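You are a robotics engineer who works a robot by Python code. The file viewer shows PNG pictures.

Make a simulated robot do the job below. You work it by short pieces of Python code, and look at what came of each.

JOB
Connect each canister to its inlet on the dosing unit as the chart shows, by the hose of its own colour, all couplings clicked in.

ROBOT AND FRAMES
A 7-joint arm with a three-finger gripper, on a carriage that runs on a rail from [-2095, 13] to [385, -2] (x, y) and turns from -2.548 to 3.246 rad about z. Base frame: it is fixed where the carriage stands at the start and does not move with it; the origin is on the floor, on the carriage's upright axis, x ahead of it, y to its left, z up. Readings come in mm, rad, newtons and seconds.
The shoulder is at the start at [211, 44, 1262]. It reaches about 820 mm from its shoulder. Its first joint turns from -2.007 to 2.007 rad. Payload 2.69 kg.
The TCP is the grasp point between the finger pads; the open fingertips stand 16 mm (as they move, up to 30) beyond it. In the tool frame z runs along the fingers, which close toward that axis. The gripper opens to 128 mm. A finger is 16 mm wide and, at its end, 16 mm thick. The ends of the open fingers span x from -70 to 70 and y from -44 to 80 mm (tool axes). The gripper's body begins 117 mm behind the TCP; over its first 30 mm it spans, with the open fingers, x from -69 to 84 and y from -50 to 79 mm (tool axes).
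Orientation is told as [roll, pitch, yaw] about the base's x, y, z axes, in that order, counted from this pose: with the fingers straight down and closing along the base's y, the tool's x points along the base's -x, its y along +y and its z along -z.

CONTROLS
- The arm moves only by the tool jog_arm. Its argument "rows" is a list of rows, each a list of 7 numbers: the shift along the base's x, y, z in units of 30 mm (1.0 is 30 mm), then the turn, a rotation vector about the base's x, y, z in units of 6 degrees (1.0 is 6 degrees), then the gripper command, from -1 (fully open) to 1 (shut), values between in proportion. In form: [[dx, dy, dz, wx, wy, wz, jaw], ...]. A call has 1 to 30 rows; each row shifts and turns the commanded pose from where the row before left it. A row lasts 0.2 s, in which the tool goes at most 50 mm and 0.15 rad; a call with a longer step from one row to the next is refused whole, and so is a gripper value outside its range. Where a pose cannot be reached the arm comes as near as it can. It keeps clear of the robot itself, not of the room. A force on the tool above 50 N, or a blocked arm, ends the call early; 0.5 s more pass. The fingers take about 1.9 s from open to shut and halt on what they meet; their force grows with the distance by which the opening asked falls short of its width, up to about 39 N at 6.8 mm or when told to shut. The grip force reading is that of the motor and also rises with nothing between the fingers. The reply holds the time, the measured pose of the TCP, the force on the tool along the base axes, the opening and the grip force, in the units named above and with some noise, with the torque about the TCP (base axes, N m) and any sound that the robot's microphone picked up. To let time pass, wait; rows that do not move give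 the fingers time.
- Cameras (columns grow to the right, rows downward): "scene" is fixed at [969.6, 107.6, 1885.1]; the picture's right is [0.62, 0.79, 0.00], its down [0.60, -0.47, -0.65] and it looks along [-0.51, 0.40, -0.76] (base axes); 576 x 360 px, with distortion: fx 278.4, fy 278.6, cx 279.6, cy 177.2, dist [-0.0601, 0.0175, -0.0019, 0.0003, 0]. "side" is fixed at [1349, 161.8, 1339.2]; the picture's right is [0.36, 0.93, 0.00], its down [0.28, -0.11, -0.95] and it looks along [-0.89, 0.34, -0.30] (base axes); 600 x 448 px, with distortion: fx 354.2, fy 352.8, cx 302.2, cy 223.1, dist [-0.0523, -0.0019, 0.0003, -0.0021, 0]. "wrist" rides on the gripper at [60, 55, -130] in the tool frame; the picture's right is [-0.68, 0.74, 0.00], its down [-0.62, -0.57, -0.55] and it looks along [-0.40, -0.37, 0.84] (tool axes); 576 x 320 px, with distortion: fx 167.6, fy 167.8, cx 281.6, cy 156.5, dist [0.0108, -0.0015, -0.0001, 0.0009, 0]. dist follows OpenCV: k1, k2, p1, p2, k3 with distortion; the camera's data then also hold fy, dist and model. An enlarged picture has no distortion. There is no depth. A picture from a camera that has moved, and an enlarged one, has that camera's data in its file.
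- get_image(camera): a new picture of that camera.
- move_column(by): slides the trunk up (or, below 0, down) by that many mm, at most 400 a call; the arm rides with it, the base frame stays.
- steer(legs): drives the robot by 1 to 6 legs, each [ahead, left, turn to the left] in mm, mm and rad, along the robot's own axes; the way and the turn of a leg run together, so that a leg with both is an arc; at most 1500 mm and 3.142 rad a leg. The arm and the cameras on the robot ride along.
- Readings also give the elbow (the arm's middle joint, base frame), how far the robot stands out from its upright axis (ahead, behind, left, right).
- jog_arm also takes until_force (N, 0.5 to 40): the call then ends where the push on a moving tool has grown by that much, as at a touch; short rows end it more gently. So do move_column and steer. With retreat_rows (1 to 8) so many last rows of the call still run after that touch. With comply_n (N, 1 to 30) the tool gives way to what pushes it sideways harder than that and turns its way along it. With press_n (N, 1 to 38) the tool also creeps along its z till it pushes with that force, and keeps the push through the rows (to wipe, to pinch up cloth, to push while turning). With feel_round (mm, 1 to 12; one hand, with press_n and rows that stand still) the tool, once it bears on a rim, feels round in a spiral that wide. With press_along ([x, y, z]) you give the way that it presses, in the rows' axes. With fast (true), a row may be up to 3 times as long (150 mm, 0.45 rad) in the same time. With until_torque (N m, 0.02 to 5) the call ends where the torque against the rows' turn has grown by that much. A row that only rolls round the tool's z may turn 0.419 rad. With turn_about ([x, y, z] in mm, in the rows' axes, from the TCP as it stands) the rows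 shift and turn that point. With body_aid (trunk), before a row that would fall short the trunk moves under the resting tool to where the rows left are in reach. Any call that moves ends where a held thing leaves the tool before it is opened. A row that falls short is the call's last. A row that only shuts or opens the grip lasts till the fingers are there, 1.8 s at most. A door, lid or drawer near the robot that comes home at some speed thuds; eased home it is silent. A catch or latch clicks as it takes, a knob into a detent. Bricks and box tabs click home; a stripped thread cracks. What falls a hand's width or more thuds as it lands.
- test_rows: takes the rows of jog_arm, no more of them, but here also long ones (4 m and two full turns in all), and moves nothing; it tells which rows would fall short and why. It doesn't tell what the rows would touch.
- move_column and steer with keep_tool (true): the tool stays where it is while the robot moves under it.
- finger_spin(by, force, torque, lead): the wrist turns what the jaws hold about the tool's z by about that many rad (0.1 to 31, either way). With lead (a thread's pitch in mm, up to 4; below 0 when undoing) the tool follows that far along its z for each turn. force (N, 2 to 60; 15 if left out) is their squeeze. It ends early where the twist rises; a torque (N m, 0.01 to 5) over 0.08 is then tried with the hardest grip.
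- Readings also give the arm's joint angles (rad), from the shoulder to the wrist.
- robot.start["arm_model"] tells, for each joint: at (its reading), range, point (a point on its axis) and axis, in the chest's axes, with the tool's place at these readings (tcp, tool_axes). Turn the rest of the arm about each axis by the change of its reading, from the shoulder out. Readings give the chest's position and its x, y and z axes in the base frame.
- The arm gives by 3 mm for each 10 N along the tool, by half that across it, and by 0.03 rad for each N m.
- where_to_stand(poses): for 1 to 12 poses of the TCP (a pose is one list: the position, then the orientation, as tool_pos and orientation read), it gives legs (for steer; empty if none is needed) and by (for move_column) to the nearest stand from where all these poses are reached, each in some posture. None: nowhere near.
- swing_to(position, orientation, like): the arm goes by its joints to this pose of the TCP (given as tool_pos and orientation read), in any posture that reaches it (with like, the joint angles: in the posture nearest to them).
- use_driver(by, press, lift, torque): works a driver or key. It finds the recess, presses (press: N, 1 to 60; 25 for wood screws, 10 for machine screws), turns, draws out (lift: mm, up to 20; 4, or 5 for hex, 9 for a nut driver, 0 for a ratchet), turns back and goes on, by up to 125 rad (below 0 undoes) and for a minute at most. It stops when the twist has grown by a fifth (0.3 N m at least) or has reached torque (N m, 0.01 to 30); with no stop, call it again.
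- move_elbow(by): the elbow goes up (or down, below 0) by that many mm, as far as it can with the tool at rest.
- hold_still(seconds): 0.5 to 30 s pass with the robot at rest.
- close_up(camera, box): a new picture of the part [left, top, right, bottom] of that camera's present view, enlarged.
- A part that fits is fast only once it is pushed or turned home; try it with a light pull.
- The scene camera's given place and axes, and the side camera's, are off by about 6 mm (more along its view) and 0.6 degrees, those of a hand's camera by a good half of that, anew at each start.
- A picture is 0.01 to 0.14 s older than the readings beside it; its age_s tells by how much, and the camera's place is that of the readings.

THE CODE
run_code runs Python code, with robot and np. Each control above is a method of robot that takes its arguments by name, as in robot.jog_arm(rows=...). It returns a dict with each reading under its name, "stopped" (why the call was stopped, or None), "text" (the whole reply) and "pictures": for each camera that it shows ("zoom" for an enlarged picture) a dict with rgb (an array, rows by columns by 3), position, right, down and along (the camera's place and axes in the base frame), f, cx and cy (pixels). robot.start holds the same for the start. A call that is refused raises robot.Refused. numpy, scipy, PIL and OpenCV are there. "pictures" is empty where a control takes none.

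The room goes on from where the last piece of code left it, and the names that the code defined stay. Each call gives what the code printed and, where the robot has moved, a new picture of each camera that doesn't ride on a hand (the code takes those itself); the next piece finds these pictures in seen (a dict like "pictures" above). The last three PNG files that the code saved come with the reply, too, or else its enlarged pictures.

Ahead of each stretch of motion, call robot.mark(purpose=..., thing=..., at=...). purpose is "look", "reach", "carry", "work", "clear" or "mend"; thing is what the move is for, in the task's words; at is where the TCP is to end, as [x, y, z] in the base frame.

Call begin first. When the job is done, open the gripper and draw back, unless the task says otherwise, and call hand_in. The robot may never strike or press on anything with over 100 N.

Request:
begin()

```text
The code runs in /workdir/runs/start0.
time_s: 0.0
tool_pos: [403.7, 139.6, 1423.6]
orientation: [0.0, 0.0, 0.0]
force: [0.5, 0.7, 0.0]
torque: [0.02, 0.01, 0.0]
gripper_width: 128.0
finger_force: 0.0
joint angles: [-0.286, -0.173, -0.049, 1.168, -1.173, 2.728, -0.714]
elbow: [228.1, 54.0, 1572.3]
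trunk travel left (down, up): [-899.0, 91.0]
robot x, y, heading: [0.3, -0.0, -0.002]
stands out: [596.0, 2306.0, 273.0, 219.0]
chest position: [0.5, -0.5, 1282.0]
chest axes: [[1.0, 0.0, 0.0], [0.0, 1.0, 0.0], [0.0, 0.0, 1.0]]
at 0 s; pictures: scene, side
```

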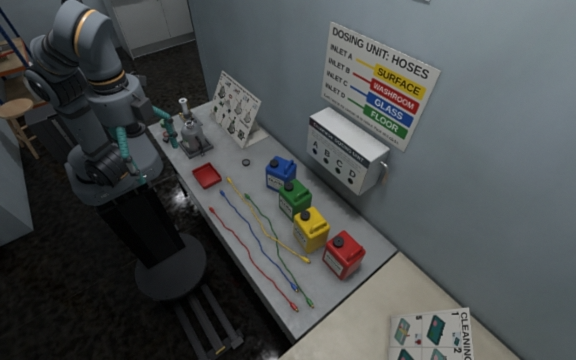

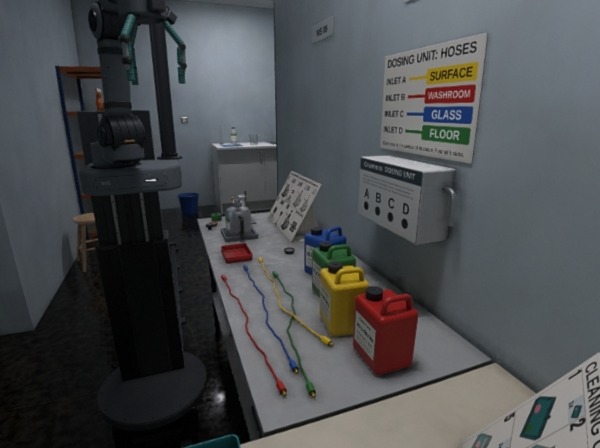

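```python
from PIL import Image
import cv2, json
print(robot.start.keys())
print({k:v for k,v in robot.start.items() if k not in ('pictures','text')})
def save(p,name,scale=1):
    im=Image.fromarray(p['rgb'])
    if scale!=1: im=im.resize((int(im.width*scale),int(im.height*scale)),Image.LANCZOS)
    im.save(name)
Z={}
def zoom(cam,box,name):
    r=robot.close_up(camera=cam,box=box)
    p=r['pictures']['zoom']; Z[name]=p; save(p,name+'.png')
    print(name,p['rgb'].shape,{k:v for k,v in p.items() if k!='rgb'})
    return p
zoom('side',[350,20,510,260],'a1')
zoom('side',[200,220,440,420],'a2')
zoom('scene',[190,140,380,320],'a3')
```

```text
dict_keys(['stopped', 'text', 'time_s', 'tool_pos', 'orientation', 'force', 'torque', 'gripper_width', 'finger_force', 'joint angles', 'elbow', 'trunk travel left (down, up)', 'robot x, y, heading', 'stands out', 'chest position', 'chest axes', 'pictures', 'arm_model'])
{'stopped': None, 'time_s': 0.0, 'tool_pos': [403.7, 139.6, 1423.6], 'orientation': [0.0, 0.0, 0.0], 'force': [0.5, 0.7, 0.0], 'torque': [0.02, 0.01, 0.0], 'gripper_width': 128.0, 'finger_force': 0.0, 'joint angles': [-0.286, -0.173, -0.049, 1.168, -1.173, 2.728, -0.714], 'elbow': [228.1, 54.0, 1572.3], 'trunk travel left (down, up)': [-899.0, 91.0], 'robot x, y, heading': [0.3, -0.0, -0.002], 'stands out': [596.0, 2306.0, 273.0, 219.0], 'chest position': [0.5, -0.5, 1282.0], 'chest axes': [[1.0, 0.0, 0.0], [0.0, 1.0, 0.0], [0.0, 0.0, 1.0]], 'arm_model': {'at': [-0.28536, -0.17244, -0.04835, 1.16728, -1.17251, 2.72708, -0.71471], 'range': [[-1.95477, 1.95477], [-2.35619, 2.35619], [-0.31416, 2.70526], [0.03491, 2.56563], [-2.86234, 2.86234], [-2.86234, 2.86234], [-3.00197, 3.00197]], 'point': [[60.0, 0.0, -100.0], [210.7, 44.2, -20.0], [210.7, 44.2, 0.0], [229.6, 53.6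, 288.6], [276.1, 76.4, 352.7], [404.0, 139.5, 421.9], [404.0, 139.5, 351.9]], 'axis': [[0.0, 0.0, -1.0], [0.0, 0.0, -1.0], [-0.442, 0.897, 0.0], [-0.442, 0.897, 0.0], [0.8069, 0.3976, 0.4367], [0.5678, 0.6542, -0.4996], [0.0004, 0.0005, -1.0]], 'slides': [False, False, False, False, False, False, False], 'tcp': [404.1, 139.6, 141.9], 'tool_axes': [[-1.0, 0.0002, -0.0004], [0.0003, 1.0, 0.0005], [0.0004, 0.0005, -1.0]]}}
a1 (447, 600, 3) {'position': array([1349. ,  161.8, 1339.2]), 'right': array([0.3569, 0.9341, 0.    ]), 'down': array([ 0.2809, -0.1073, -0.9537]), 'along': array([-0.8909,  0.3404, -0.3007]), 'f': 630.7, 'cx': 63.5, 'cy': 379.3, 'age_s': 0.1}
a2 (447, 600, 3) {'position': array([1349. ,  161.8, 1339.2]), 'right': array([0.3569, 0.9341, 0.    ]), 'down': array([ 0.2809, -0.1073, -0.9537]), 'along': array([-0.8909,  0.3404, -0.3007]), 'f': 767.0, 'cx': 258.6, 'cy': 6.7, 'age_s': 0.1}
a3 (358, 576, 3) {'position': array([ 969.6,  107.6, 1885.1]), 'right': array([0.6154, 0.7882, 0.    ]), 'down': array([ 0.5985, -0.4673, -0.6507]), 'along': array([-0.5129,  0.4005, -0.7593]), 'f': 543.0, 'cx': 277.1, 'cy': 72.9, 'age_s': 0.11}
at 0 s; pictures: a1.png, a2.png, a3.png
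```

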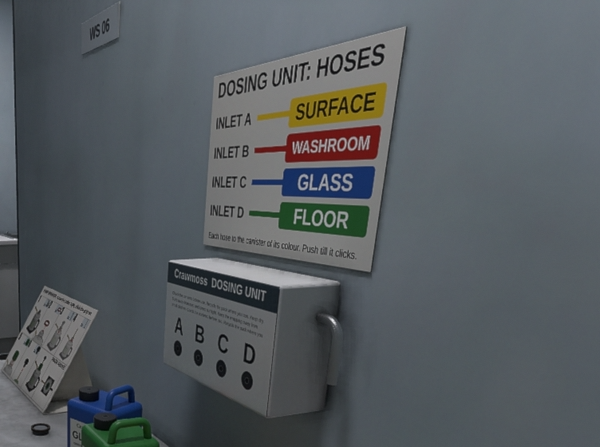

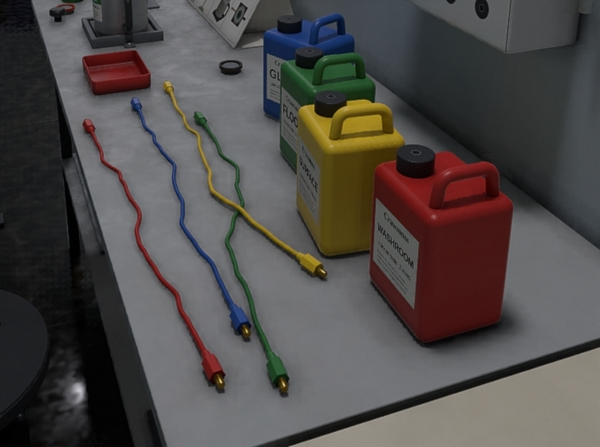

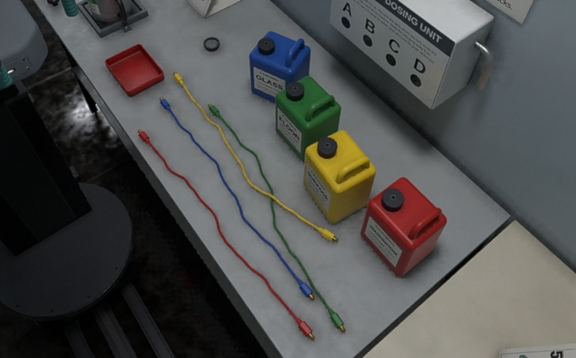

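```python
zoom('side',[352,150,452,225],'b1')
zoom('side',[260,330,360,405],'b2')
zoom('side',[205,240,305,315],'b3')
```

```text
b1 (447, 600, 3) {'position': array([1349. ,  161.8, 1339.2]), 'right': array([0.3569, 0.9341, 0.    ]), 'down': array([ 0.2809, -0.1073, -0.9537]), 'along': array([-0.8909,  0.3404, -0.3007]), 'f': 2071.9, 'cx': -290.8, 'cy': 435.5, 'age_s': 0.1}
b2 (447, 600, 3) {'position': array([1349. ,  161.8, 1339.2]), 'right': array([0.3569, 0.9341, 0.    ]), 'down': array([ 0.2809, -0.1073, -0.9537]), 'along': array([-0.8909,  0.3404, -0.3007]), 'f': 2034.7, 'cx': 252.7, 'cy': -619.6, 'age_s': 0.1}
b3 (447, 600, 3) {'position': array([1349. ,  161.8, 1339.2]), 'right': array([0.3569, 0.9341, 0.    ]), 'down': array([ 0.2809, -0.1073, -0.9537]), 'along': array([-0.8909,  0.3404, -0.3007]), 'f': 2086.2, 'cx': 579.2, 'cy': -100.0, 'age_s': 0.1}
at 0 s; pictures: b1.png, b2.png, b3.png
```

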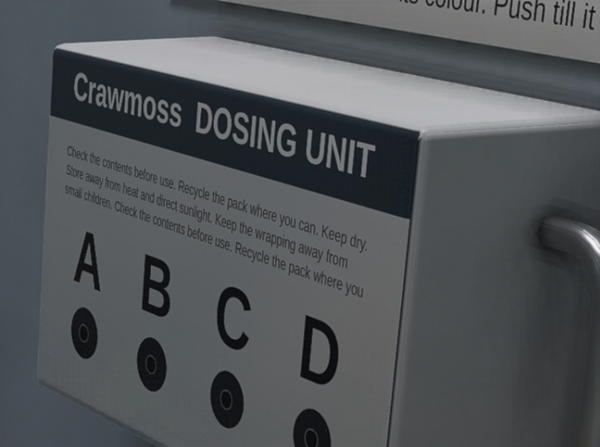

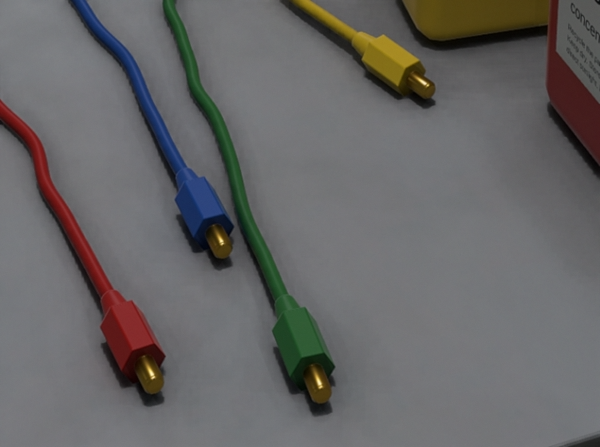

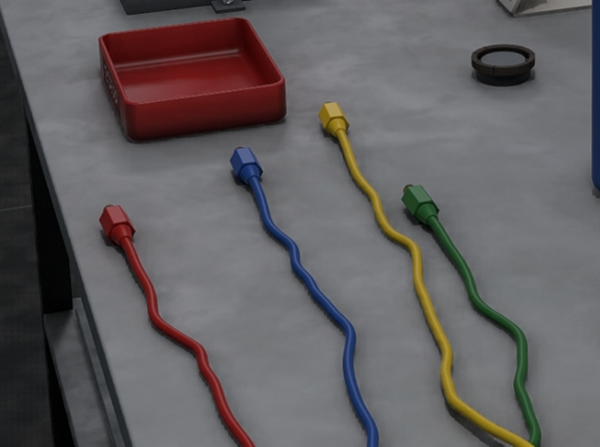

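```python
zoom('scene',[295,125,391,185],'c1')
zoom('scene',[250,255,346,315],'c2')
zoom('scene',[190,168,286,228],'c3')
```

```text
c1 (358, 576, 3) {'position': array([ 969.6,  107.6, 1885.1]), 'right': array([0.6154, 0.7882, 0.    ]), 'down': array([ 0.5985, -0.4673, -0.6507]), 'along': array([-0.5129,  0.4005, -0.7593]), 'f': 1647.7, 'cx': -90.7, 'cy': 311.1, 'age_s': 0.11}
c2 (358, 576, 3) {'position': array([ 969.6,  107.6, 1885.1]), 'right': array([0.6154, 0.7882, 0.    ]), 'down': array([ 0.5985, -0.4673, -0.6507]), 'along': array([-0.5129,  0.4005, -0.7593]), 'f': 1601.4, 'cx': 180.1, 'cy': -450.3, 'age_s': 0.11}
c3 (358, 576, 3) {'position': array([ 969.6,  107.6, 1885.1]), 'right': array([0.6154, 0.7882, 0.    ]), 'down': array([ 0.5985, -0.4673, -0.6507]), 'along': array([-0.5129,  0.4005, -0.7593]), 'f': 1650.1, 'cx': 536.9, 'cy': 54.5, 'age_s': 0.11}
at 0 s; pictures: c1.png, c2.png, c3.png
```

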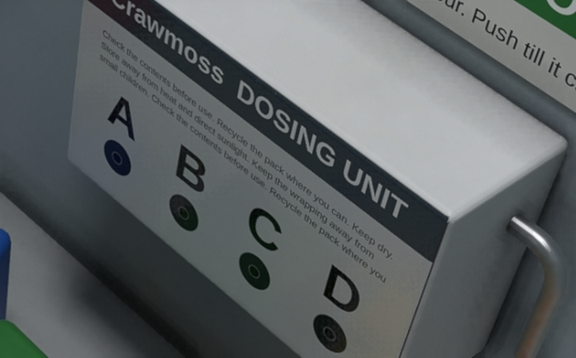

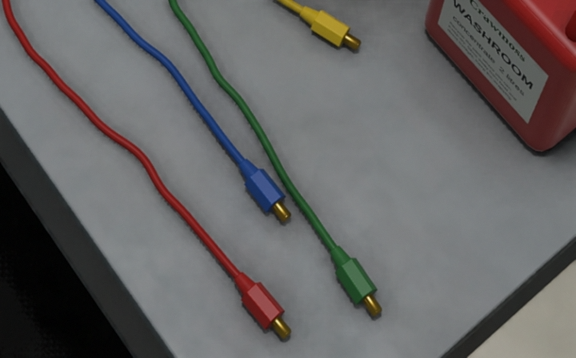

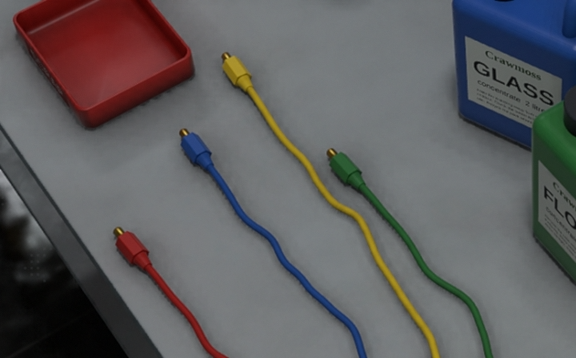

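```python
zoom('scene',[245,150,341,210],'d1')
zoom('scene',[280,200,376,260],'d2')
zoom('side',[300,220,420,310],'d3')
```

```text
d1 (358, 576, 3) {'position': array([ 969.6,  107.6, 1885.1]), 'right': array([0.6154, 0.7882, 0.    ]), 'down': array([ 0.5985, -0.4673, -0.6507]), 'along': array([-0.5129,  0.4005, -0.7593]), 'f': 1657.3, 'cx': 207.8, 'cy': 162.1, 'age_s': 0.11}
d2 (358, 576, 3) {'position': array([ 969.6,  107.6, 1885.1]), 'right': array([0.6154, 0.7882, 0.    ]), 'down': array([ 0.5985, -0.4673, -0.6507]), 'along': array([-0.5129,  0.4005, -0.7593]), 'f': 1631.2, 'cx': 0.6, 'cy': -133.6, 'age_s': 0.11}
d3 (447, 600, 3) {'position': array([1349. ,  161.8, 1339.2]), 'right': array([0.3569, 0.9341, 0.    ]), 'down': array([ 0.2809, -0.1073, -0.9537]), 'along': array([-0.8909,  0.3404, -0.3007]), 'f': 1732.8, 'cx': 13.6, 'cy': 15.3, 'age_s': 0.1}
at 0 s; pictures: d1.png, d2.png, d3.png
```

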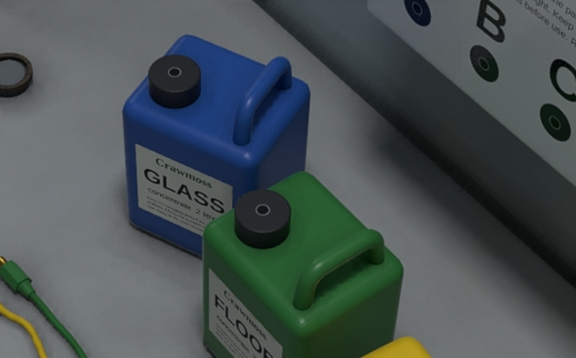

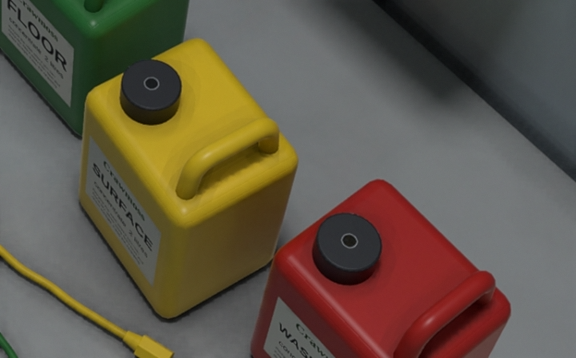

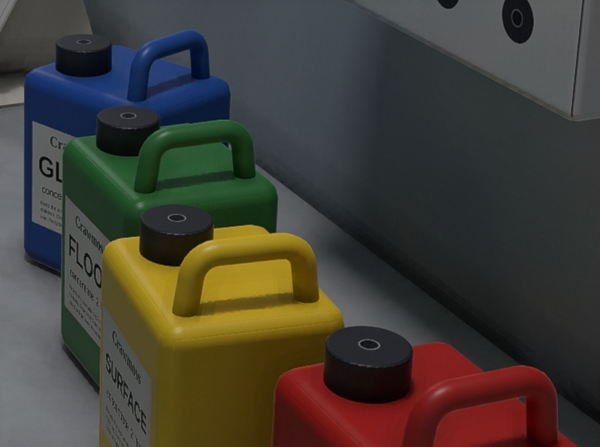

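```python
np.set_printoptions(precision=1,suppress=True,linewidth=150)
def ray(p,uv):
    u,v=uv
    if 'dist' in p and p['dist'] is not None:
        K=np.array([[p['f'],0,p['cx']],[0,p.get('fy',p['f']),p['cy']],[0,0,1.]])
        xy=cv2.undistortPoints(np.array([[[u,v]]],float),K,np.array(p['dist'],float))[0,0]
    else:
        xy=[(u-p['cx'])/p['f'],(v-p['cy'])/p['f']]
    d=xy[0]*np.array(p['right'])+xy[1]*np.array(p['down'])+np.array(p['along'])
    return np.array(p['position'],float),d/np.linalg.norm(d)
def proj(p,X):
    X=np.asarray(X,float); d=X-np.array(p['position'])
    c=np.stack([d@np.array(p['right']),d@np.array(p['down']),d@np.array(p['along'])],-1)
    x=c[...,0]/c[...,2]; y=c[...,1]/c[...,2]
    if 'dist' in p and p['dist'] is not None:
        k1,k2,p1,p2,k3=p['dist']; r2=x*x+y*y; q=1+k1*r2+k2*r2**2+k3*r2**3
        x,y=x*q+2*p1*x*y+p2*(r2+2*x*x), y*q+p1*(r2+2*y*y)+2*p2*x*y
    return np.stack([x*p['f']+p['cx'],y*p.get('fy',p['f'])+p['cy']],-1)
def tri(*obs):
    A=np.zeros((3,3));b=np.zeros(3);R=[]
    for p,uv in obs:
        if isinstance(p,str): p=Z[p]
        o,d=ray(p,uv);M=np.eye(3)-np.outer(d,d);A+=M;b+=M@o;R.append((o,d))
    X=np.linalg.solve(A,b)
    return X,[round(float(np.linalg.norm(np.cross(X-o,d))),1) for o,d in R]
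def onz(p,uv,z):
    if isinstance(p,str): p=Z[p]
    o,d=ray(p,uv); return o+d*(z-o[2])/d[2]
F={
'A':(('b1',(84,333)),('c1',(118,157))),
'B':(('b1',(151,364)),('c1',(184,212))),
'C':(('b1',(227,399)),('c1',(254,271))),
'D':(('b1',(311,437)),('c1',(331,333))),
'unit_tr':(('b1',(420,132)),('c1',(449,219))),
'unit_bl':(('b1',(38,378)),('c1',(68,160))),
'capB':(('d3',(83,41)),('d1',(175,72))),
'capG':(('d3',(128,116)),('d1',(262,210))),
'capY':(('d3',(176,217)),('d2',(151,83))),
'capR':(('d3',(368,344)),('d2',(349,240))),
'R1tip':(('b2',(153,385)),('c2',(285,335))),
'B1tip':(('b2',(223,249)),('c2',(285,217))),
'G1tip':(('b2',(321,394)),('c2',(376,313))),
'Y1tip':(('b2',(427,89)),('c2',(356,45))),
'R1':(('b2',(132,338)),('c2',(262,305))),
'B1':(('b2',(204,210)),('c2',(264,190))),
'G1':(('b2',(303,346)),('c2',(355,280))),
'Y1':(('b2',(390,64)),('c2',(329,28))),
'R2':(('b3',(116,223)),('c3',(131,248))),
'B2':(('b3',(245,164)),('c3',(195,149))),
'G2':(('b3',(419,203)),('c3',(344,168))),
'Y2':(('b3',(333,117)),('c3',(235,72))),
}
P0={}
for k,o in F.items():
    X,e=tri(*o);P0[k]=X;print(k,X,e)
print(robot.start['pictures'].keys())
print({k:v for k,v in robot.start['pictures']['scene'].items() if k!='rgb'})
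r=robot.get_image(camera='wrist');p=r['pictures']['wrist'];save(p,'w0.png',2);Z['w0']=p
print({k:v for k,v in p.items() if k!='rgb'})
```

```text
A [ 380.6  757.4 1047.6] [2.3, 2.3]
B [ 450.3  756.3 1047.8] [2.1, 2.1]
C [ 520.2  755.2 1047.9] [1.7, 1.7]
D [ 590.9  753.6 1049.4] [2.3, 2.3]
unit_tr [ 641.9  755.  1199.3] [2.0, 2.0]
unit_bl [ 332.2  756.9 1008.4] [1.3, 1.3]
capB [241.4 641.4 939.8] [1.9, 1.9]
capG [391.1 608.5 938.5] [1.1, 1.1]
capY [548.3 566.2 939.7] [1.0, 1.0]
capR [715.  586.9 940. ] [1.2, 1.2]
R1tip [785.1 338.1 773.9] [0.7, 0.7]
B1tip [728.9 385.7 773.7] [0.5, 0.5]
G1tip [811.5 392.8 775. ] [0.5, 0.5]
Y1tip [668.8 503.5 774.7] [0.0, 0.0]
R1 [762.4 337.6 775.3] [0.6, 0.6]
B1 [706.9 385.7 775. ] [0.5, 0.5]
G1 [788.  395.5 774.8] [0.4, 0.4]
Y1 [647.1 496.2 774.9] [0.5, 0.5]
R2 [179.1 309.2 773.2] [0.4, 0.4]
B2 [123.8 400.5 773.5] [0.8, 0.8]
G2 [217.6 488.9 773. ] [0.7, 0.7]
Y2 [ 71.9 471.6 774.2] [0.4, 0.4]
dict_keys(['scene', 'wrist', 'side'])
{'position': array([ 969.6,  107.6, 1885.1]), 'right': array([0.6, 0.8, 0. ]), 'down': array([ 0.6, -0.5, -0.7]), 'along': array([-0.5,  0.4, -0.8]), 'f': 278.4, 'cx': 279.6, 'cy': 177.2, 'fy': 278.6, 'dist': array([-0.1,  0. , -0. ,  0. ,  0. ]), 'model': 'radial', 'age_s': 0.11}
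{'position': array([ 346.2,  195.1, 1555. ]), 'right': array([0.7, 0.7, 0. ]), 'down': array([ 0.6, -0.6,  0.5]), 'along': array([ 0.4, -0.4, -0.8]), 'f': 167.6, 'cx': 281.6, 'cy': 156.5, 'fy': 167.8, 'dist': array([ 0., -0., -0.,  0.,  0.]), 'model': 'radial', 'age_s': 0.121}
at 0 s; pictures: w0.png
```

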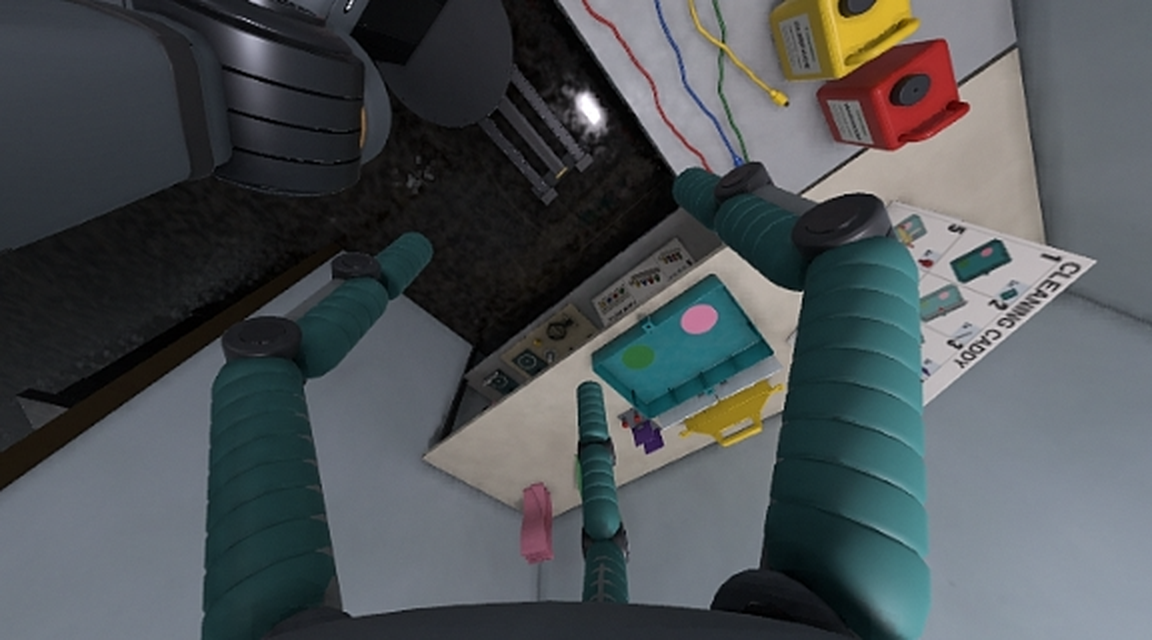

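```python
np.set_printoptions(precision=2,suppress=True,linewidth=150)
zoom('side',[80,0,210,97],'g1')
zoom('scene',[60,60,220,200],'g2')
zoom('wrist',[300,60,444,140],'g3')
```

```text
g1 (447, 600, 3) {'position': array([1349. ,  161.8, 1339.2]), 'right': array([0.36, 0.93, 0.  ]), 'down': array([ 0.28, -0.11, -0.95]), 'along': array([-0.89,  0.34, -0.3 ]), 'f': 1484.3, 'cx': 980.6, 'cy': 982.5, 'age_s': 0.1}
g2 (358, 576, 3) {'position': array([ 969.6,  107.6, 1885.1]), 'right': array([0.62, 0.79, 0.  ]), 'down': array([ 0.6 , -0.47, -0.65]), 'along': array([-0.51,  0.4 , -0.76]), 'f': 687.5, 'cx': 643.7, 'cy': 299.2, 'age_s': 0.11}
g3 (320, 576, 3) {'position': array([ 346.2,  195.1, 1555. ]), 'right': array([0.68, 0.74, 0.  ]), 'down': array([ 0.62, -0.57,  0.55]), 'along': array([ 0.4 , -0.37, -0.84]), 'f': 672.6, 'cx': -71.0, 'cy': 385.2, 'age_s': 0.121}
at 0 s; pictures: g1.png, g2.png, g3.png
```

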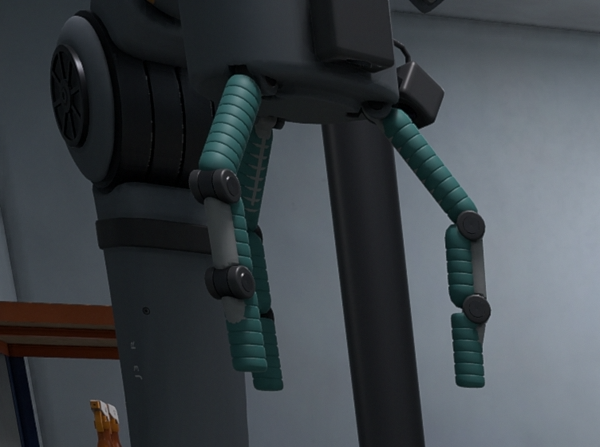

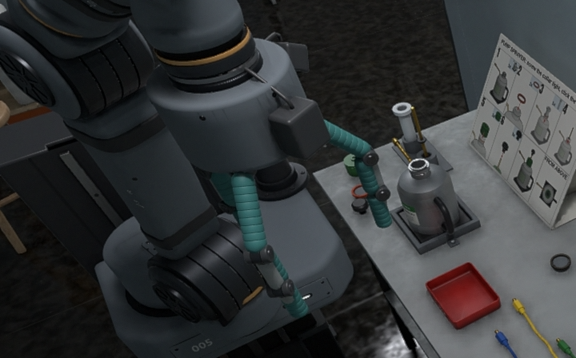

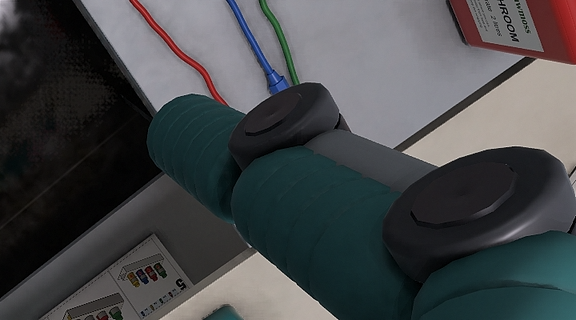

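```python
zoom('side',[105,25,205,100],'g4')
zoom('scene',[100,115,196,190],'g5')
zoom('wrist',[250,170,346,240],'g6')
```

```text
g4 (447, 600, 3) {'position': array([1349. ,  161.8, 1339.2]), 'right': array([0.36, 0.93, 0.  ]), 'down': array([ 0.28, -0.11, -0.95]), 'along': array([-0.89,  0.34, -0.3 ]), 'f': 1951.4, 'cx': 1130.4, 'cy': 1134.2, 'age_s': 0.1}
g5 (358, 576, 3) {'position': array([ 969.6,  107.6, 1885.1]), 'right': array([0.62, 0.79, 0.  ]), 'down': array([ 0.6 , -0.47, -0.65]), 'along': array([-0.51,  0.4 , -0.76]), 'f': 1299.8, 'cx': 914.3, 'cy': 296.1, 'age_s': 0.11}
g6 (320, 576, 3) {'position': array([ 346.2,  195.1, 1555. ]), 'right': array([0.68, 0.74, 0.  ]), 'down': array([ 0.62, -0.57,  0.55]), 'along': array([ 0.4 , -0.37, -0.84]), 'f': 769.5, 'cx': 213.0, 'cy': -62.0, 'age_s': 0.121}
at 0 s; pictures: g4.png, g5.png, g6.png
```

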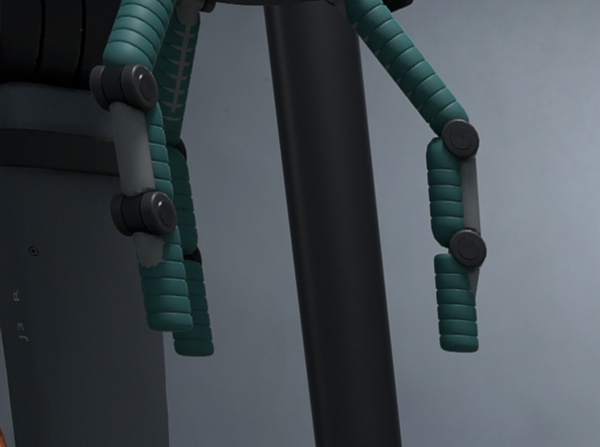

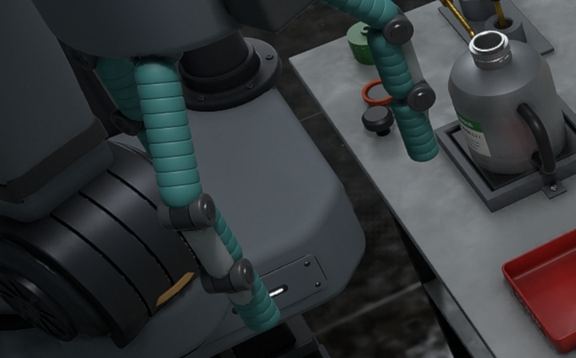

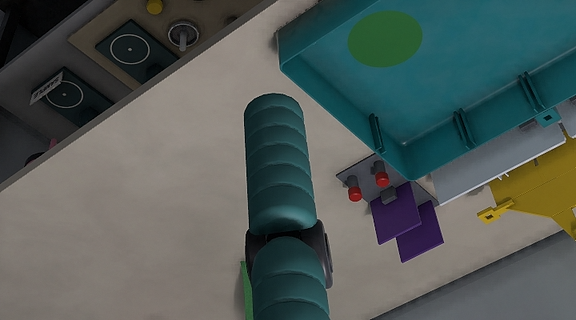

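```python
zoom('wrist',[150,105,246,165],'g7')
zoom('wrist',[320,70,416,130],'g8')
zoom('side',[60,0,330,200],'g9')
```

```text
g7 (320, 576, 3) {'position': array([ 346.2,  195.1, 1555. ]), 'right': array([0.68, 0.74, 0.  ]), 'down': array([ 0.62, -0.57,  0.55]), 'along': array([ 0.4 , -0.37, -0.84]), 'f': 895.5, 'cx': 732.9, 'cy': 274.5, 'age_s': 0.121}
g8 (320, 576, 3) {'position': array([ 346.2,  195.1, 1555. ]), 'right': array([0.68, 0.74, 0.  ]), 'down': array([ 0.62, -0.57,  0.55]), 'along': array([ 0.4 , -0.37, -0.84]), 'f': 896.8, 'cx': -170.9, 'cy': 460.2, 'age_s': 0.121}
g9 (447, 600, 3) {'position': array([1349. ,  161.8, 1339.2]), 'right': array([0.36, 0.93, 0.  ]), 'down': array([ 0.28, -0.11, -0.95]), 'along': array([-0.89,  0.34, -0.3 ]), 'f': 744.9, 'cx': 536.7, 'cy': 495.6, 'age_s': 0.1}
at 0 s; pictures: g7.png, g8.png, g9.png
```

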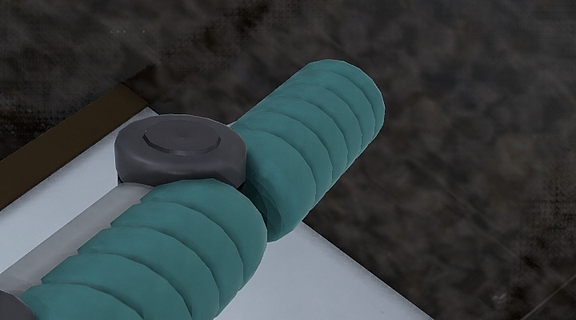

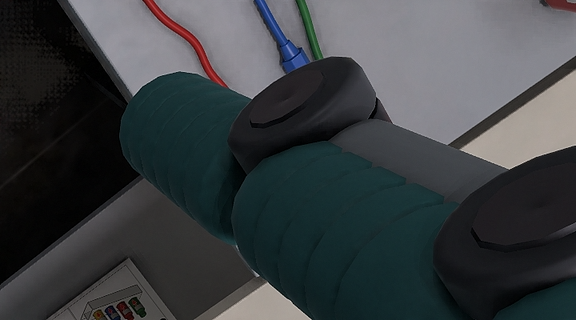

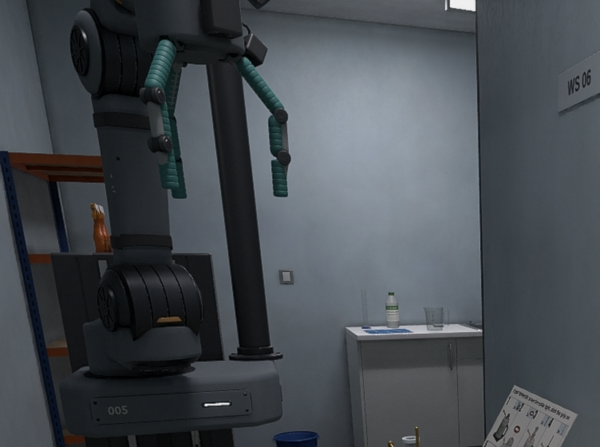

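```python
from PIL import ImageDraw
def crop(p,box,scale,name,grid=10,gamma=0.7,extra=None):
    if isinstance(p,str): p=Z[p]
    a=(255*(p['rgb']/255.)**gamma).astype(np.uint8)
    l,t,r,b=[int(v) for v in box]
    im=Image.fromarray(a).crop((l,t,r,b)).resize(((r-l)*scale,(b-t)*scale),Image.BICUBIC)
    d=ImageDraw.Draw(im)
    if grid:
        for x in range((l//grid+1)*grid,r,grid):
            X=(x-l+.5)*scale; d.line([(X,0),(X,6)],fill='white'); d.text((X-8,7),str(x),fill='white')
        for y in range((t//grid+1)*grid,b,grid):
            Y=(y-t+.5)*scale; d.line([(0,Y),(6,Y)],fill='white'); d.text((8,Y-5),str(y),fill='white')
    if extra:
        for seg,col in extra:
            uv=proj(p,np.array(seg)); uv=(uv-[l,t]+.5)*scale
            d.line([tuple(q) for q in uv],fill=col,width=1)
    if name: im.save(name+'.png')
    return im
crop('b2',(330,10,450,120),7,'k1')
crop('c2',(220,260,310,350),8,'k2')
crop('b2',(80,275,190,410),6,'k3')
```

```text
at 0 s; pictures: k1.png, k2.png, k3.png
```

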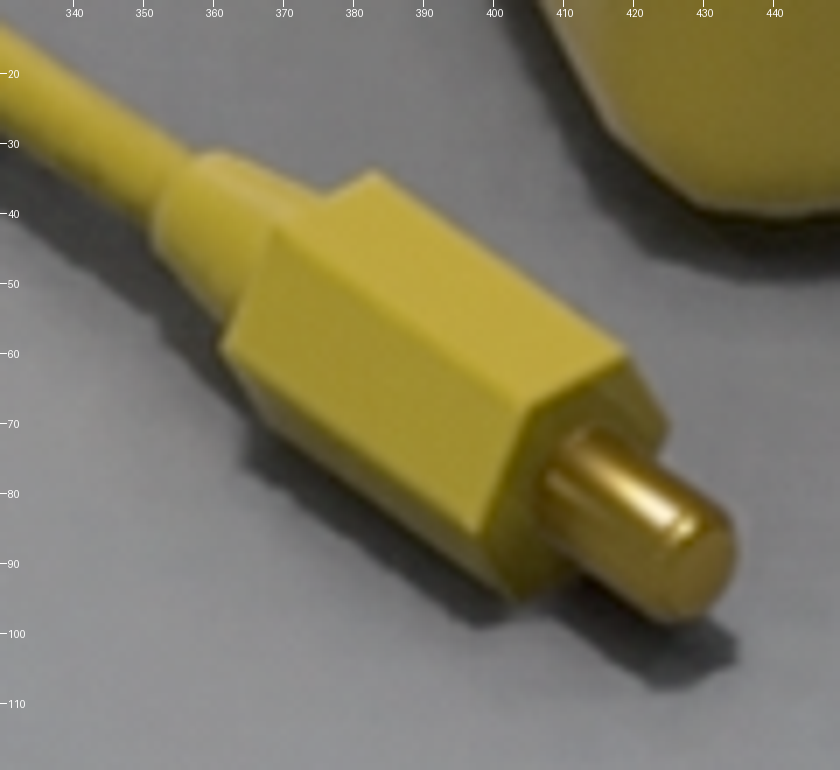

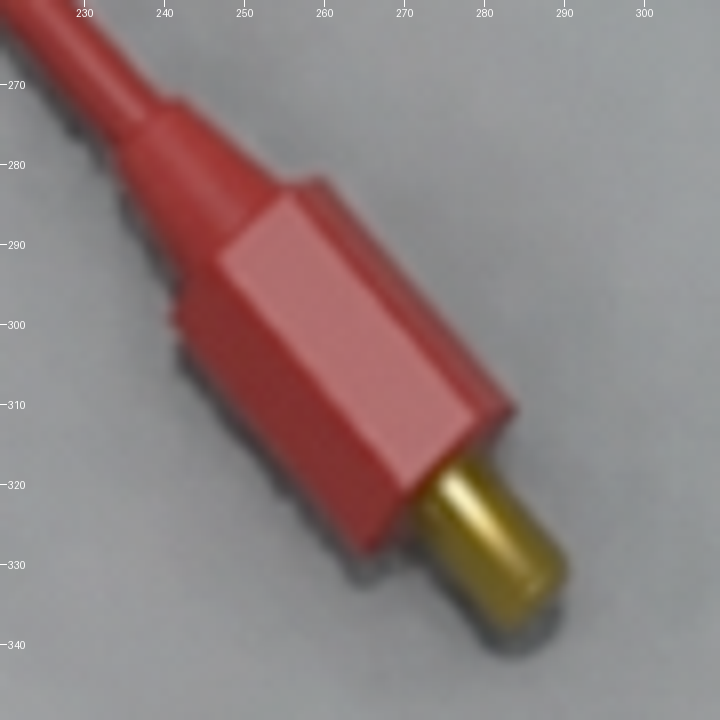

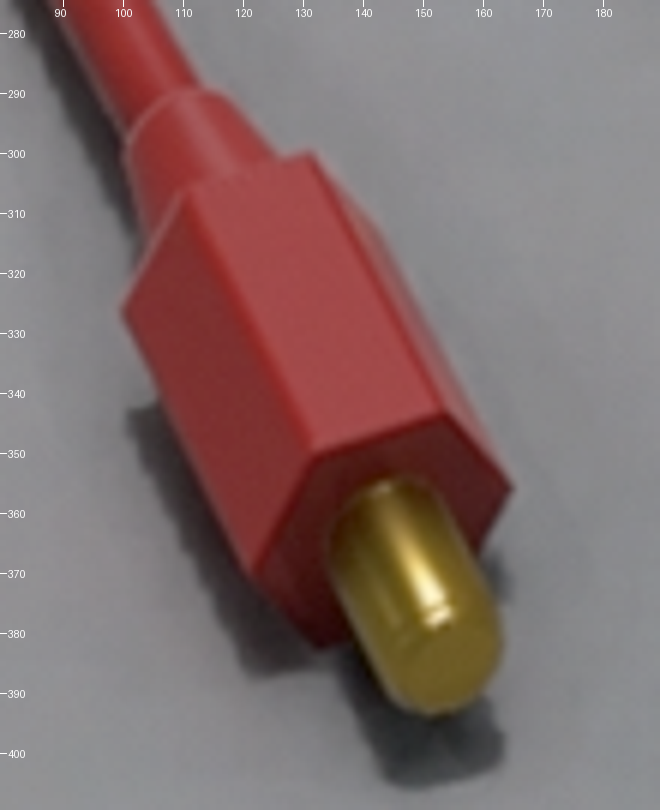

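```python
from scipy.optimize import least_squares
from scipy.spatial.transform import Rotation as Rot
def cp(l,t,s,X,Y): return (l+X/s-.5,t+Y/s-.5)
# plug frame: u forward (0 at front face), v left, w up
def pt(name,a,L,T):
    if name=='tip': return np.array([T,0,0])
    ang={'tl':120,'tr':60,'l':180,'r':0,'bl':240}[name[1:]]
    return np.array([0 if name[0]=='f' else -L,a*np.cos(np.radians(ang)),a*np.sin(np.radians(ang))])
obs=[('b2',n,cp(80,275,6,*xy)) for n,xy in dict(rtl=(186,190),rtr=(311,151),ftr=(446,410),ftl=(313,453),rl=(122,314),fl=(252,577),fr=(514,489),fbl=(316,648),tip=(450,667)).items()]
obs+=[('c2',n,cp(220,260,8,*xy)) for n,xy in dict(rtl=(218,260),rtr=(290,191),ftr=(478,416),ftl=(408,489),rl=(170,318),fl=(362,555),rr=(325,177),fr=(518,410),tip=(535,595)).items()]
def res(x):
    R=Rot.from_euler('z',x[3]).as_matrix();o=[]
    for c,n,uv in obs:
        o+=list(proj(Z[c],x[:3]+R@pt(n,*x[4:7]))-uv+(np.array([x[7],0]) if c=='c2' else 0))
    return np.array(o)
s=least_squares(res,[775,338,774,0,9,27,14,0]);print(s.x,np.abs(s.fun).max())
# table height and edges, canister corners
print('table edge',onz('b3',(10,30),766),onz('b3',(128,440),766),onz('c2',(10,125),766),onz('c2',(175,355),766),'end',onz('c2',(570,240),766),onz('c2',(440,355),766))
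for n,c,uvs in [('Y','d2',[(84,92),(198,38),(298,158),(180,225)]),('R','d2',[(272,258),(381,178),(512,308)]),('G','d1',[(203,228),(305,170),(405,268),(303,338)]),('B','d1',[(122,105),(186,34),(311,85),(245,165)])]:
    print(n,[onz(c,uv,915)[:2] for uv in uvs])
print('handle top',tri(('d3',(245,243)),('d2',(228,146))))
print('cap r',onz('d2',(314,243),940)-onz('d2',(349,240),940), onz('d2',(357,240),940)-onz('d2',(349,240),940))
print('unit back',tri(('b1',(218,38)),('a1',(221,256)))[0], tri(('a1',(339,282)),('c1',(566,139))))
AM=robot.start['arm_model']
q0=np.array(AM['at']);PT=np.array(AM['point']);AX=np.array(AM['axis']);AX/=np.linalg.norm(AX,axis=1)[:,None];RNG=np.array(AM['range'])
R_t0=np.array(AM['tool_axes']).T
def rodr(a,t):
    K=np.array([[0,-a[2],a[1]],[a[2],0,-a[0]],[-a[1],a[0],0]]);return np.eye(3)+np.sin(t)*K+(1-np.cos(t))*K@K
def fk(q,base=(0,0,1282,0)):
    R=rodr([0,0,1.],base[3]);t=np.array(base[:3],float);pts=[];axs=[]
    for i in range(7):
        pts.append(R@PT[i]+t);axs.append(R@AX[i])
        Ri=rodr(AX[i],q[i]-q0[i]);ti=PT[i]-Ri@PT[i]
        t=R@ti+t;R=R@Ri
    return R@np.array(AM['tcp'])+t,R@R_t0,np.array(pts),np.array(axs)
print(fk(np.array(robot.start['joint angles']))[:2])
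print(fk(np.zeros(7)))
```

```text
[774.52 338.54 774.54   0.04   8.53  23.22  11.53  -1.35] 0.7769456766438925
table edge [-196.13  287.31  766.  ] [411.69 277.58 766.  ] [560.24 275.4  766.  ] [749.3  275.49 766.  ] end [856.51 528.39 766.  ] [854.19 409.83 766.  ]
Y [array([514.23, 537.28]), array([529.57, 631.15]), array([644.2 , 617.97]), array([632.41, 520.92])]
R [array([686.86, 552.07]), array([689.57, 651.11]), array([805.81, 648.  ])]
G [array([363.1 , 576.65]), array([366.53, 673.19]), array([483.35, 670.16]), array([484.73, 571.57])]
B [array([225.28, 602.33]), array([193.45, 690.82]), array([301.04, 734.77]), array([334.25, 640.05])]
handle top (array([623.36, 567.24, 955.75]), [0.4, 0.4])
cap r [-12.24 -19.1    0.  ] [3.14 4.02 0.  ]
unit back [1349.   161.8 1339.2] (array([ 641.81,  860.21, 1200.65]), [2.7, 2.7])
(array([ 403.67,  139.88, 1423.9 ]), array([[-1.,  0., -0.],
       [ 0.,  1.,  0.],
       [ 0.,  0., -1.]]))
(array([ 216.92,   -0.02, 2082.34]), array([[ 1., -0., -0.],
       [ 0.,  1.,  0.],
       [ 0., -0.,  1.]]), array([[  60.  ,    0.  , 1182.  ],
       [ 217.05,   -0.01, 1262.  ],
       [ 217.05,   -0.01, 1282.  ],
       [ 252.08,    0.07, 1569.24],
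       [ 217.03,   -0.03, 1643.82],
       [ 216.96,    0.02, 1802.34],
       [ 216.95,   -0.02, 1872.34]]), array([[ 0.  ,  0.  , -1.  ],
       [ 0.  ,  0.  , -1.  ],
       [-0.  ,  1.  ,  0.  ],
       [-0.  ,  1.  , -0.  ],
       [-0.  , -0.  ,  1.  ],
       [-0.  ,  0.87,  0.5 ],
       [-0.  ,  0.  ,  1.  ]]))
at 0 s; pictures: none, as the robot has not moved
```

```python
def unit(v): v=np.array(v,float);return v/np.linalg.norm(v)
def hd(a): return np.array([np.cos(np.radians(a)),np.sin(np.radians(a)),0])
UP=np.array([0,0,1.])
def toolR(u,w,th):
    t=np.radians(th);z=u*np.sin(t)-w*np.cos(t);y=u*np.cos(t)+w*np.sin(t)
    return np.stack([np.cross(y,z),y,z],1)
R_zero=np.diag([-1.,1,-1])
def o2R(o): return Rot.from_euler('xyz',o).as_matrix()@R_zero
def R2o(R): return Rot.from_matrix(R@R_zero.T).as_euler('xyz')
def ik(p,R,q,base,it=60,w=np.ones(7),null=0.0):
    q=np.array(q,float)
    for _ in range(it):
        t,Rt,pts,axs=fk(q,base)
        e=np.r_[(p-t)/300,Rot.from_matrix(R@Rt.T).as_rotvec()]
        if np.abs(e).max()<1e-4 and null==0: break
        J=np.vstack([np.cross(axs,t-pts).T/300,axs.T])
        Ji=J.T@np.linalg.inv(J@J.T+1e-4*np.eye(6))
        dq=Ji@e
        if null:
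            mid=RNG.mean(1);hr=(RNG[:,1]-RNG[:,0])/2;g=-((q-mid)/hr)**3
            dq+=null*(np.eye(7)-Ji@J)@g
        dq*=min(1,0.3/np.abs(dq).max())
        q=np.clip(q+dq,RNG[:,0],RNG[:,1])
    t,Rt,pts,axs=fk(q,base)
    return q,np.linalg.norm(p-t)+300*np.linalg.norm(Rot.from_matrix(R@Rt.T).as_rotvec())
def margin(q): return np.minimum(q-RNG[:,0],RNG[:,1]-q)
def sols(p,R,base,n=14,seed=0):
    rng=np.random.default_rng(seed);out=[]
    for _ in range(n):
        q,e=ik(p,R,rng.uniform(RNG[:,0],RNG[:,1])*0.8,base,it=60,null=0.3)
        q,e=ik(p,R,q,base)
        if e<1 and not any(np.abs(q-o).max()<0.4 for o in out): out.append(q)
    return sorted(out,key=lambda q:-margin(q).min())
def gpose(X,u,w,th):  # X plug centre
    R=toolR(u,w,th);return X-R@np.array([0,-9.5,25]),R
head={'Y1':18.6,'G1':-6.5,'B1':0,'R1':2,'Y2':185,'G2':180,'B2':180,'R2':178}
KP={k:gpose(P0[k],hd(h),UP,62) for k,h in head.items()}
KP['capY']=gpose(P0['capY']+[0,0,12],-UP,hd(-30),62)
KP['capR']=gpose(P0['capR']+[0,0,12],-UP,hd(-70),62)
KP['capG']=gpose(P0['capG']+[0,0,12],-UP,hd(-150),62)
KP['capB']=gpose(P0['capB']+[0,0,12],-UP,hd(-150),62)
for k in 'AD': KP[k]=gpose(P0[k]-[0,12,0],hd(90),UP,65)
import time
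t0=time.time()
base=(300,0,1150,0)
for k in ['Y1','G1','Y2','B2','R2','capY','capR','capG','capB','A','D']:
    print(k)
    for q in sols(*KP[k],base,n=10)[:4]: print('    ',q,round(margin(q).min(),2),fk(q,base)[2][3])
print(time.time()-t0)
```

```text
Y1
     [-0.74 -1.09  1.41  1.76 -2.01  1.28 -1.89] 0.8 [ 402.98  385.18 1160.55]
     [-0.85 -0.95  1.41  1.83  1.78 -1.29  2.04] 0.74 [ 398.84  399.12 1161.81]
     [-1.63  0.24  1.41  2.01 -2.6   1.46 -1.73] 0.27 [ 401.32  441.49 1160.2 ]
G1
     [-0.63 -0.82  1.42  1.67  1.95 -1.27  1.87] 0.89 [ 519.54  380.51 1157.73]
     [-0.64 -0.81  1.42  1.68 -1.91  1.27 -1.97] 0.89 [ 519.61  381.57 1157.93]
Y2
     [-0.63 -1.3   1.58  1.06  1.22  1.19 -1.32] 1.03 [ 386.07  360.62 1112.97]
     [-1.13 -0.69  1.45  1.52 -1.15 -1.25  2.11] 0.82 [ 354.43  422.22 1149.27]
     [-1.31 -0.45  1.44  1.6   1.26  1.26 -1.8 ] 0.65 [ 346.76  435.92 1153.76]
B2
     [-0.33 -1.57  1.46  1.48  1.46  1.21 -1.68] 0.78 [ 414.64  324.23 1146.62]
     [-0.74 -1.11  1.41  1.8   1.53  1.3  -2.02] 0.76 [ 393.38  383.73 1160.18]
     [-1.   -0.78  1.41  1.94 -0.88 -1.34  1.72] 0.63 [ 385.57  414.63 1160.35]
     [-1.54  0.07  1.43  2.05  1.3   1.27 -2.31] 0.41 [ 392.87  444.89 1156.54]
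R2
     [-0.06 -1.76  1.41  1.83  1.53  1.31 -2.05] 0.6 [ 446.22  289.56 1160.23]
     [-1.13 -0.33  1.55  2.32 -0.89 -1.38  1.15] 0.24 [ 457.51  428.47 1121.84]
     [-1.72  0.79  1.5   2.26  1.14  0.97 -2.54] 0.23 [ 508.42  387.03 1134.03]
capY
     [-0.65 -0.46  0.8   1.39 -2.23 -1.17  0.05] 0.63 [ 586.89  302.45 1324.37]
     [-0.89 -0.13  0.77  1.47  0.27  1.18  2.45] 0.55 [ 573.85  314.74 1332.81]
capR
     [-0.73 -0.14  0.82  1.35 -2.29 -0.94  0.38] 0.57 [ 629.4   282.85 1319.53]
     [-1.12  0.4   0.85  1.29  0.31  1.05  2.89] 0.11 [ 606.19  301.1  1312.74]
     [-0.03 -1.02  1.1   0.76  0.12  1.17 -2.94] 0.06 [ 651.33  241.52 1248.99]
capG
     [-0.94 -1.08  0.84  1.33 -0.91  1.2  -0.09] 1.02 [ 351.24  340.35 1316.27]
     [-1.27 -0.67  0.71  1.59  2.76 -1.02 -2.59] 0.1 [ 330.3   349.11 1345.24]
capB
     [-1.35 -0.82  1.07  0.83 -0.97  1.58 -0.24] 0.6 [ 241.78  374.38 1257.74]
A
     [-0.42 -1.44  0.82  1.51  0.85 -0.46  1.13] 0.91 [ 436.04  287.98 1320.17]
     [-1.06 -0.67  0.6   2.    0.45 -0.71  1.61] 0.56 [ 405.02  325.58 1367.37]
     [-0.34 -1.53  0.86  1.42 -2.43  0.43 -2.33] 0.43 [ 438.34  282.19 1310.8 ]
     [ 0.21 -2.04  1.33  0.39 -0.78  0.44  2.2 ] 0.32 [ 440.46  245.05 1184.15]
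D
     [-0.63 -0.67  0.72  1.73 -0.4  -0.56  2.09] 0.83 [ 544.06  299.55 1343.73]
     [ 0.2  -1.62  1.15  0.79  1.    0.18  0.41] 0.74 [ 555.72  241.47 1236.51]
     [-1.24  0.17  0.66  1.86 -0.65 -0.74  2.26] 0.7 [ 510.71  325.81 1355.96]
     [-1.32  0.3   0.67  1.85  2.05  0.75 -1.23] 0.63 [ 504.82  327.42 1354.41]
7.600248098373413
at 0 s; pictures: none, as the robot has not moved
```

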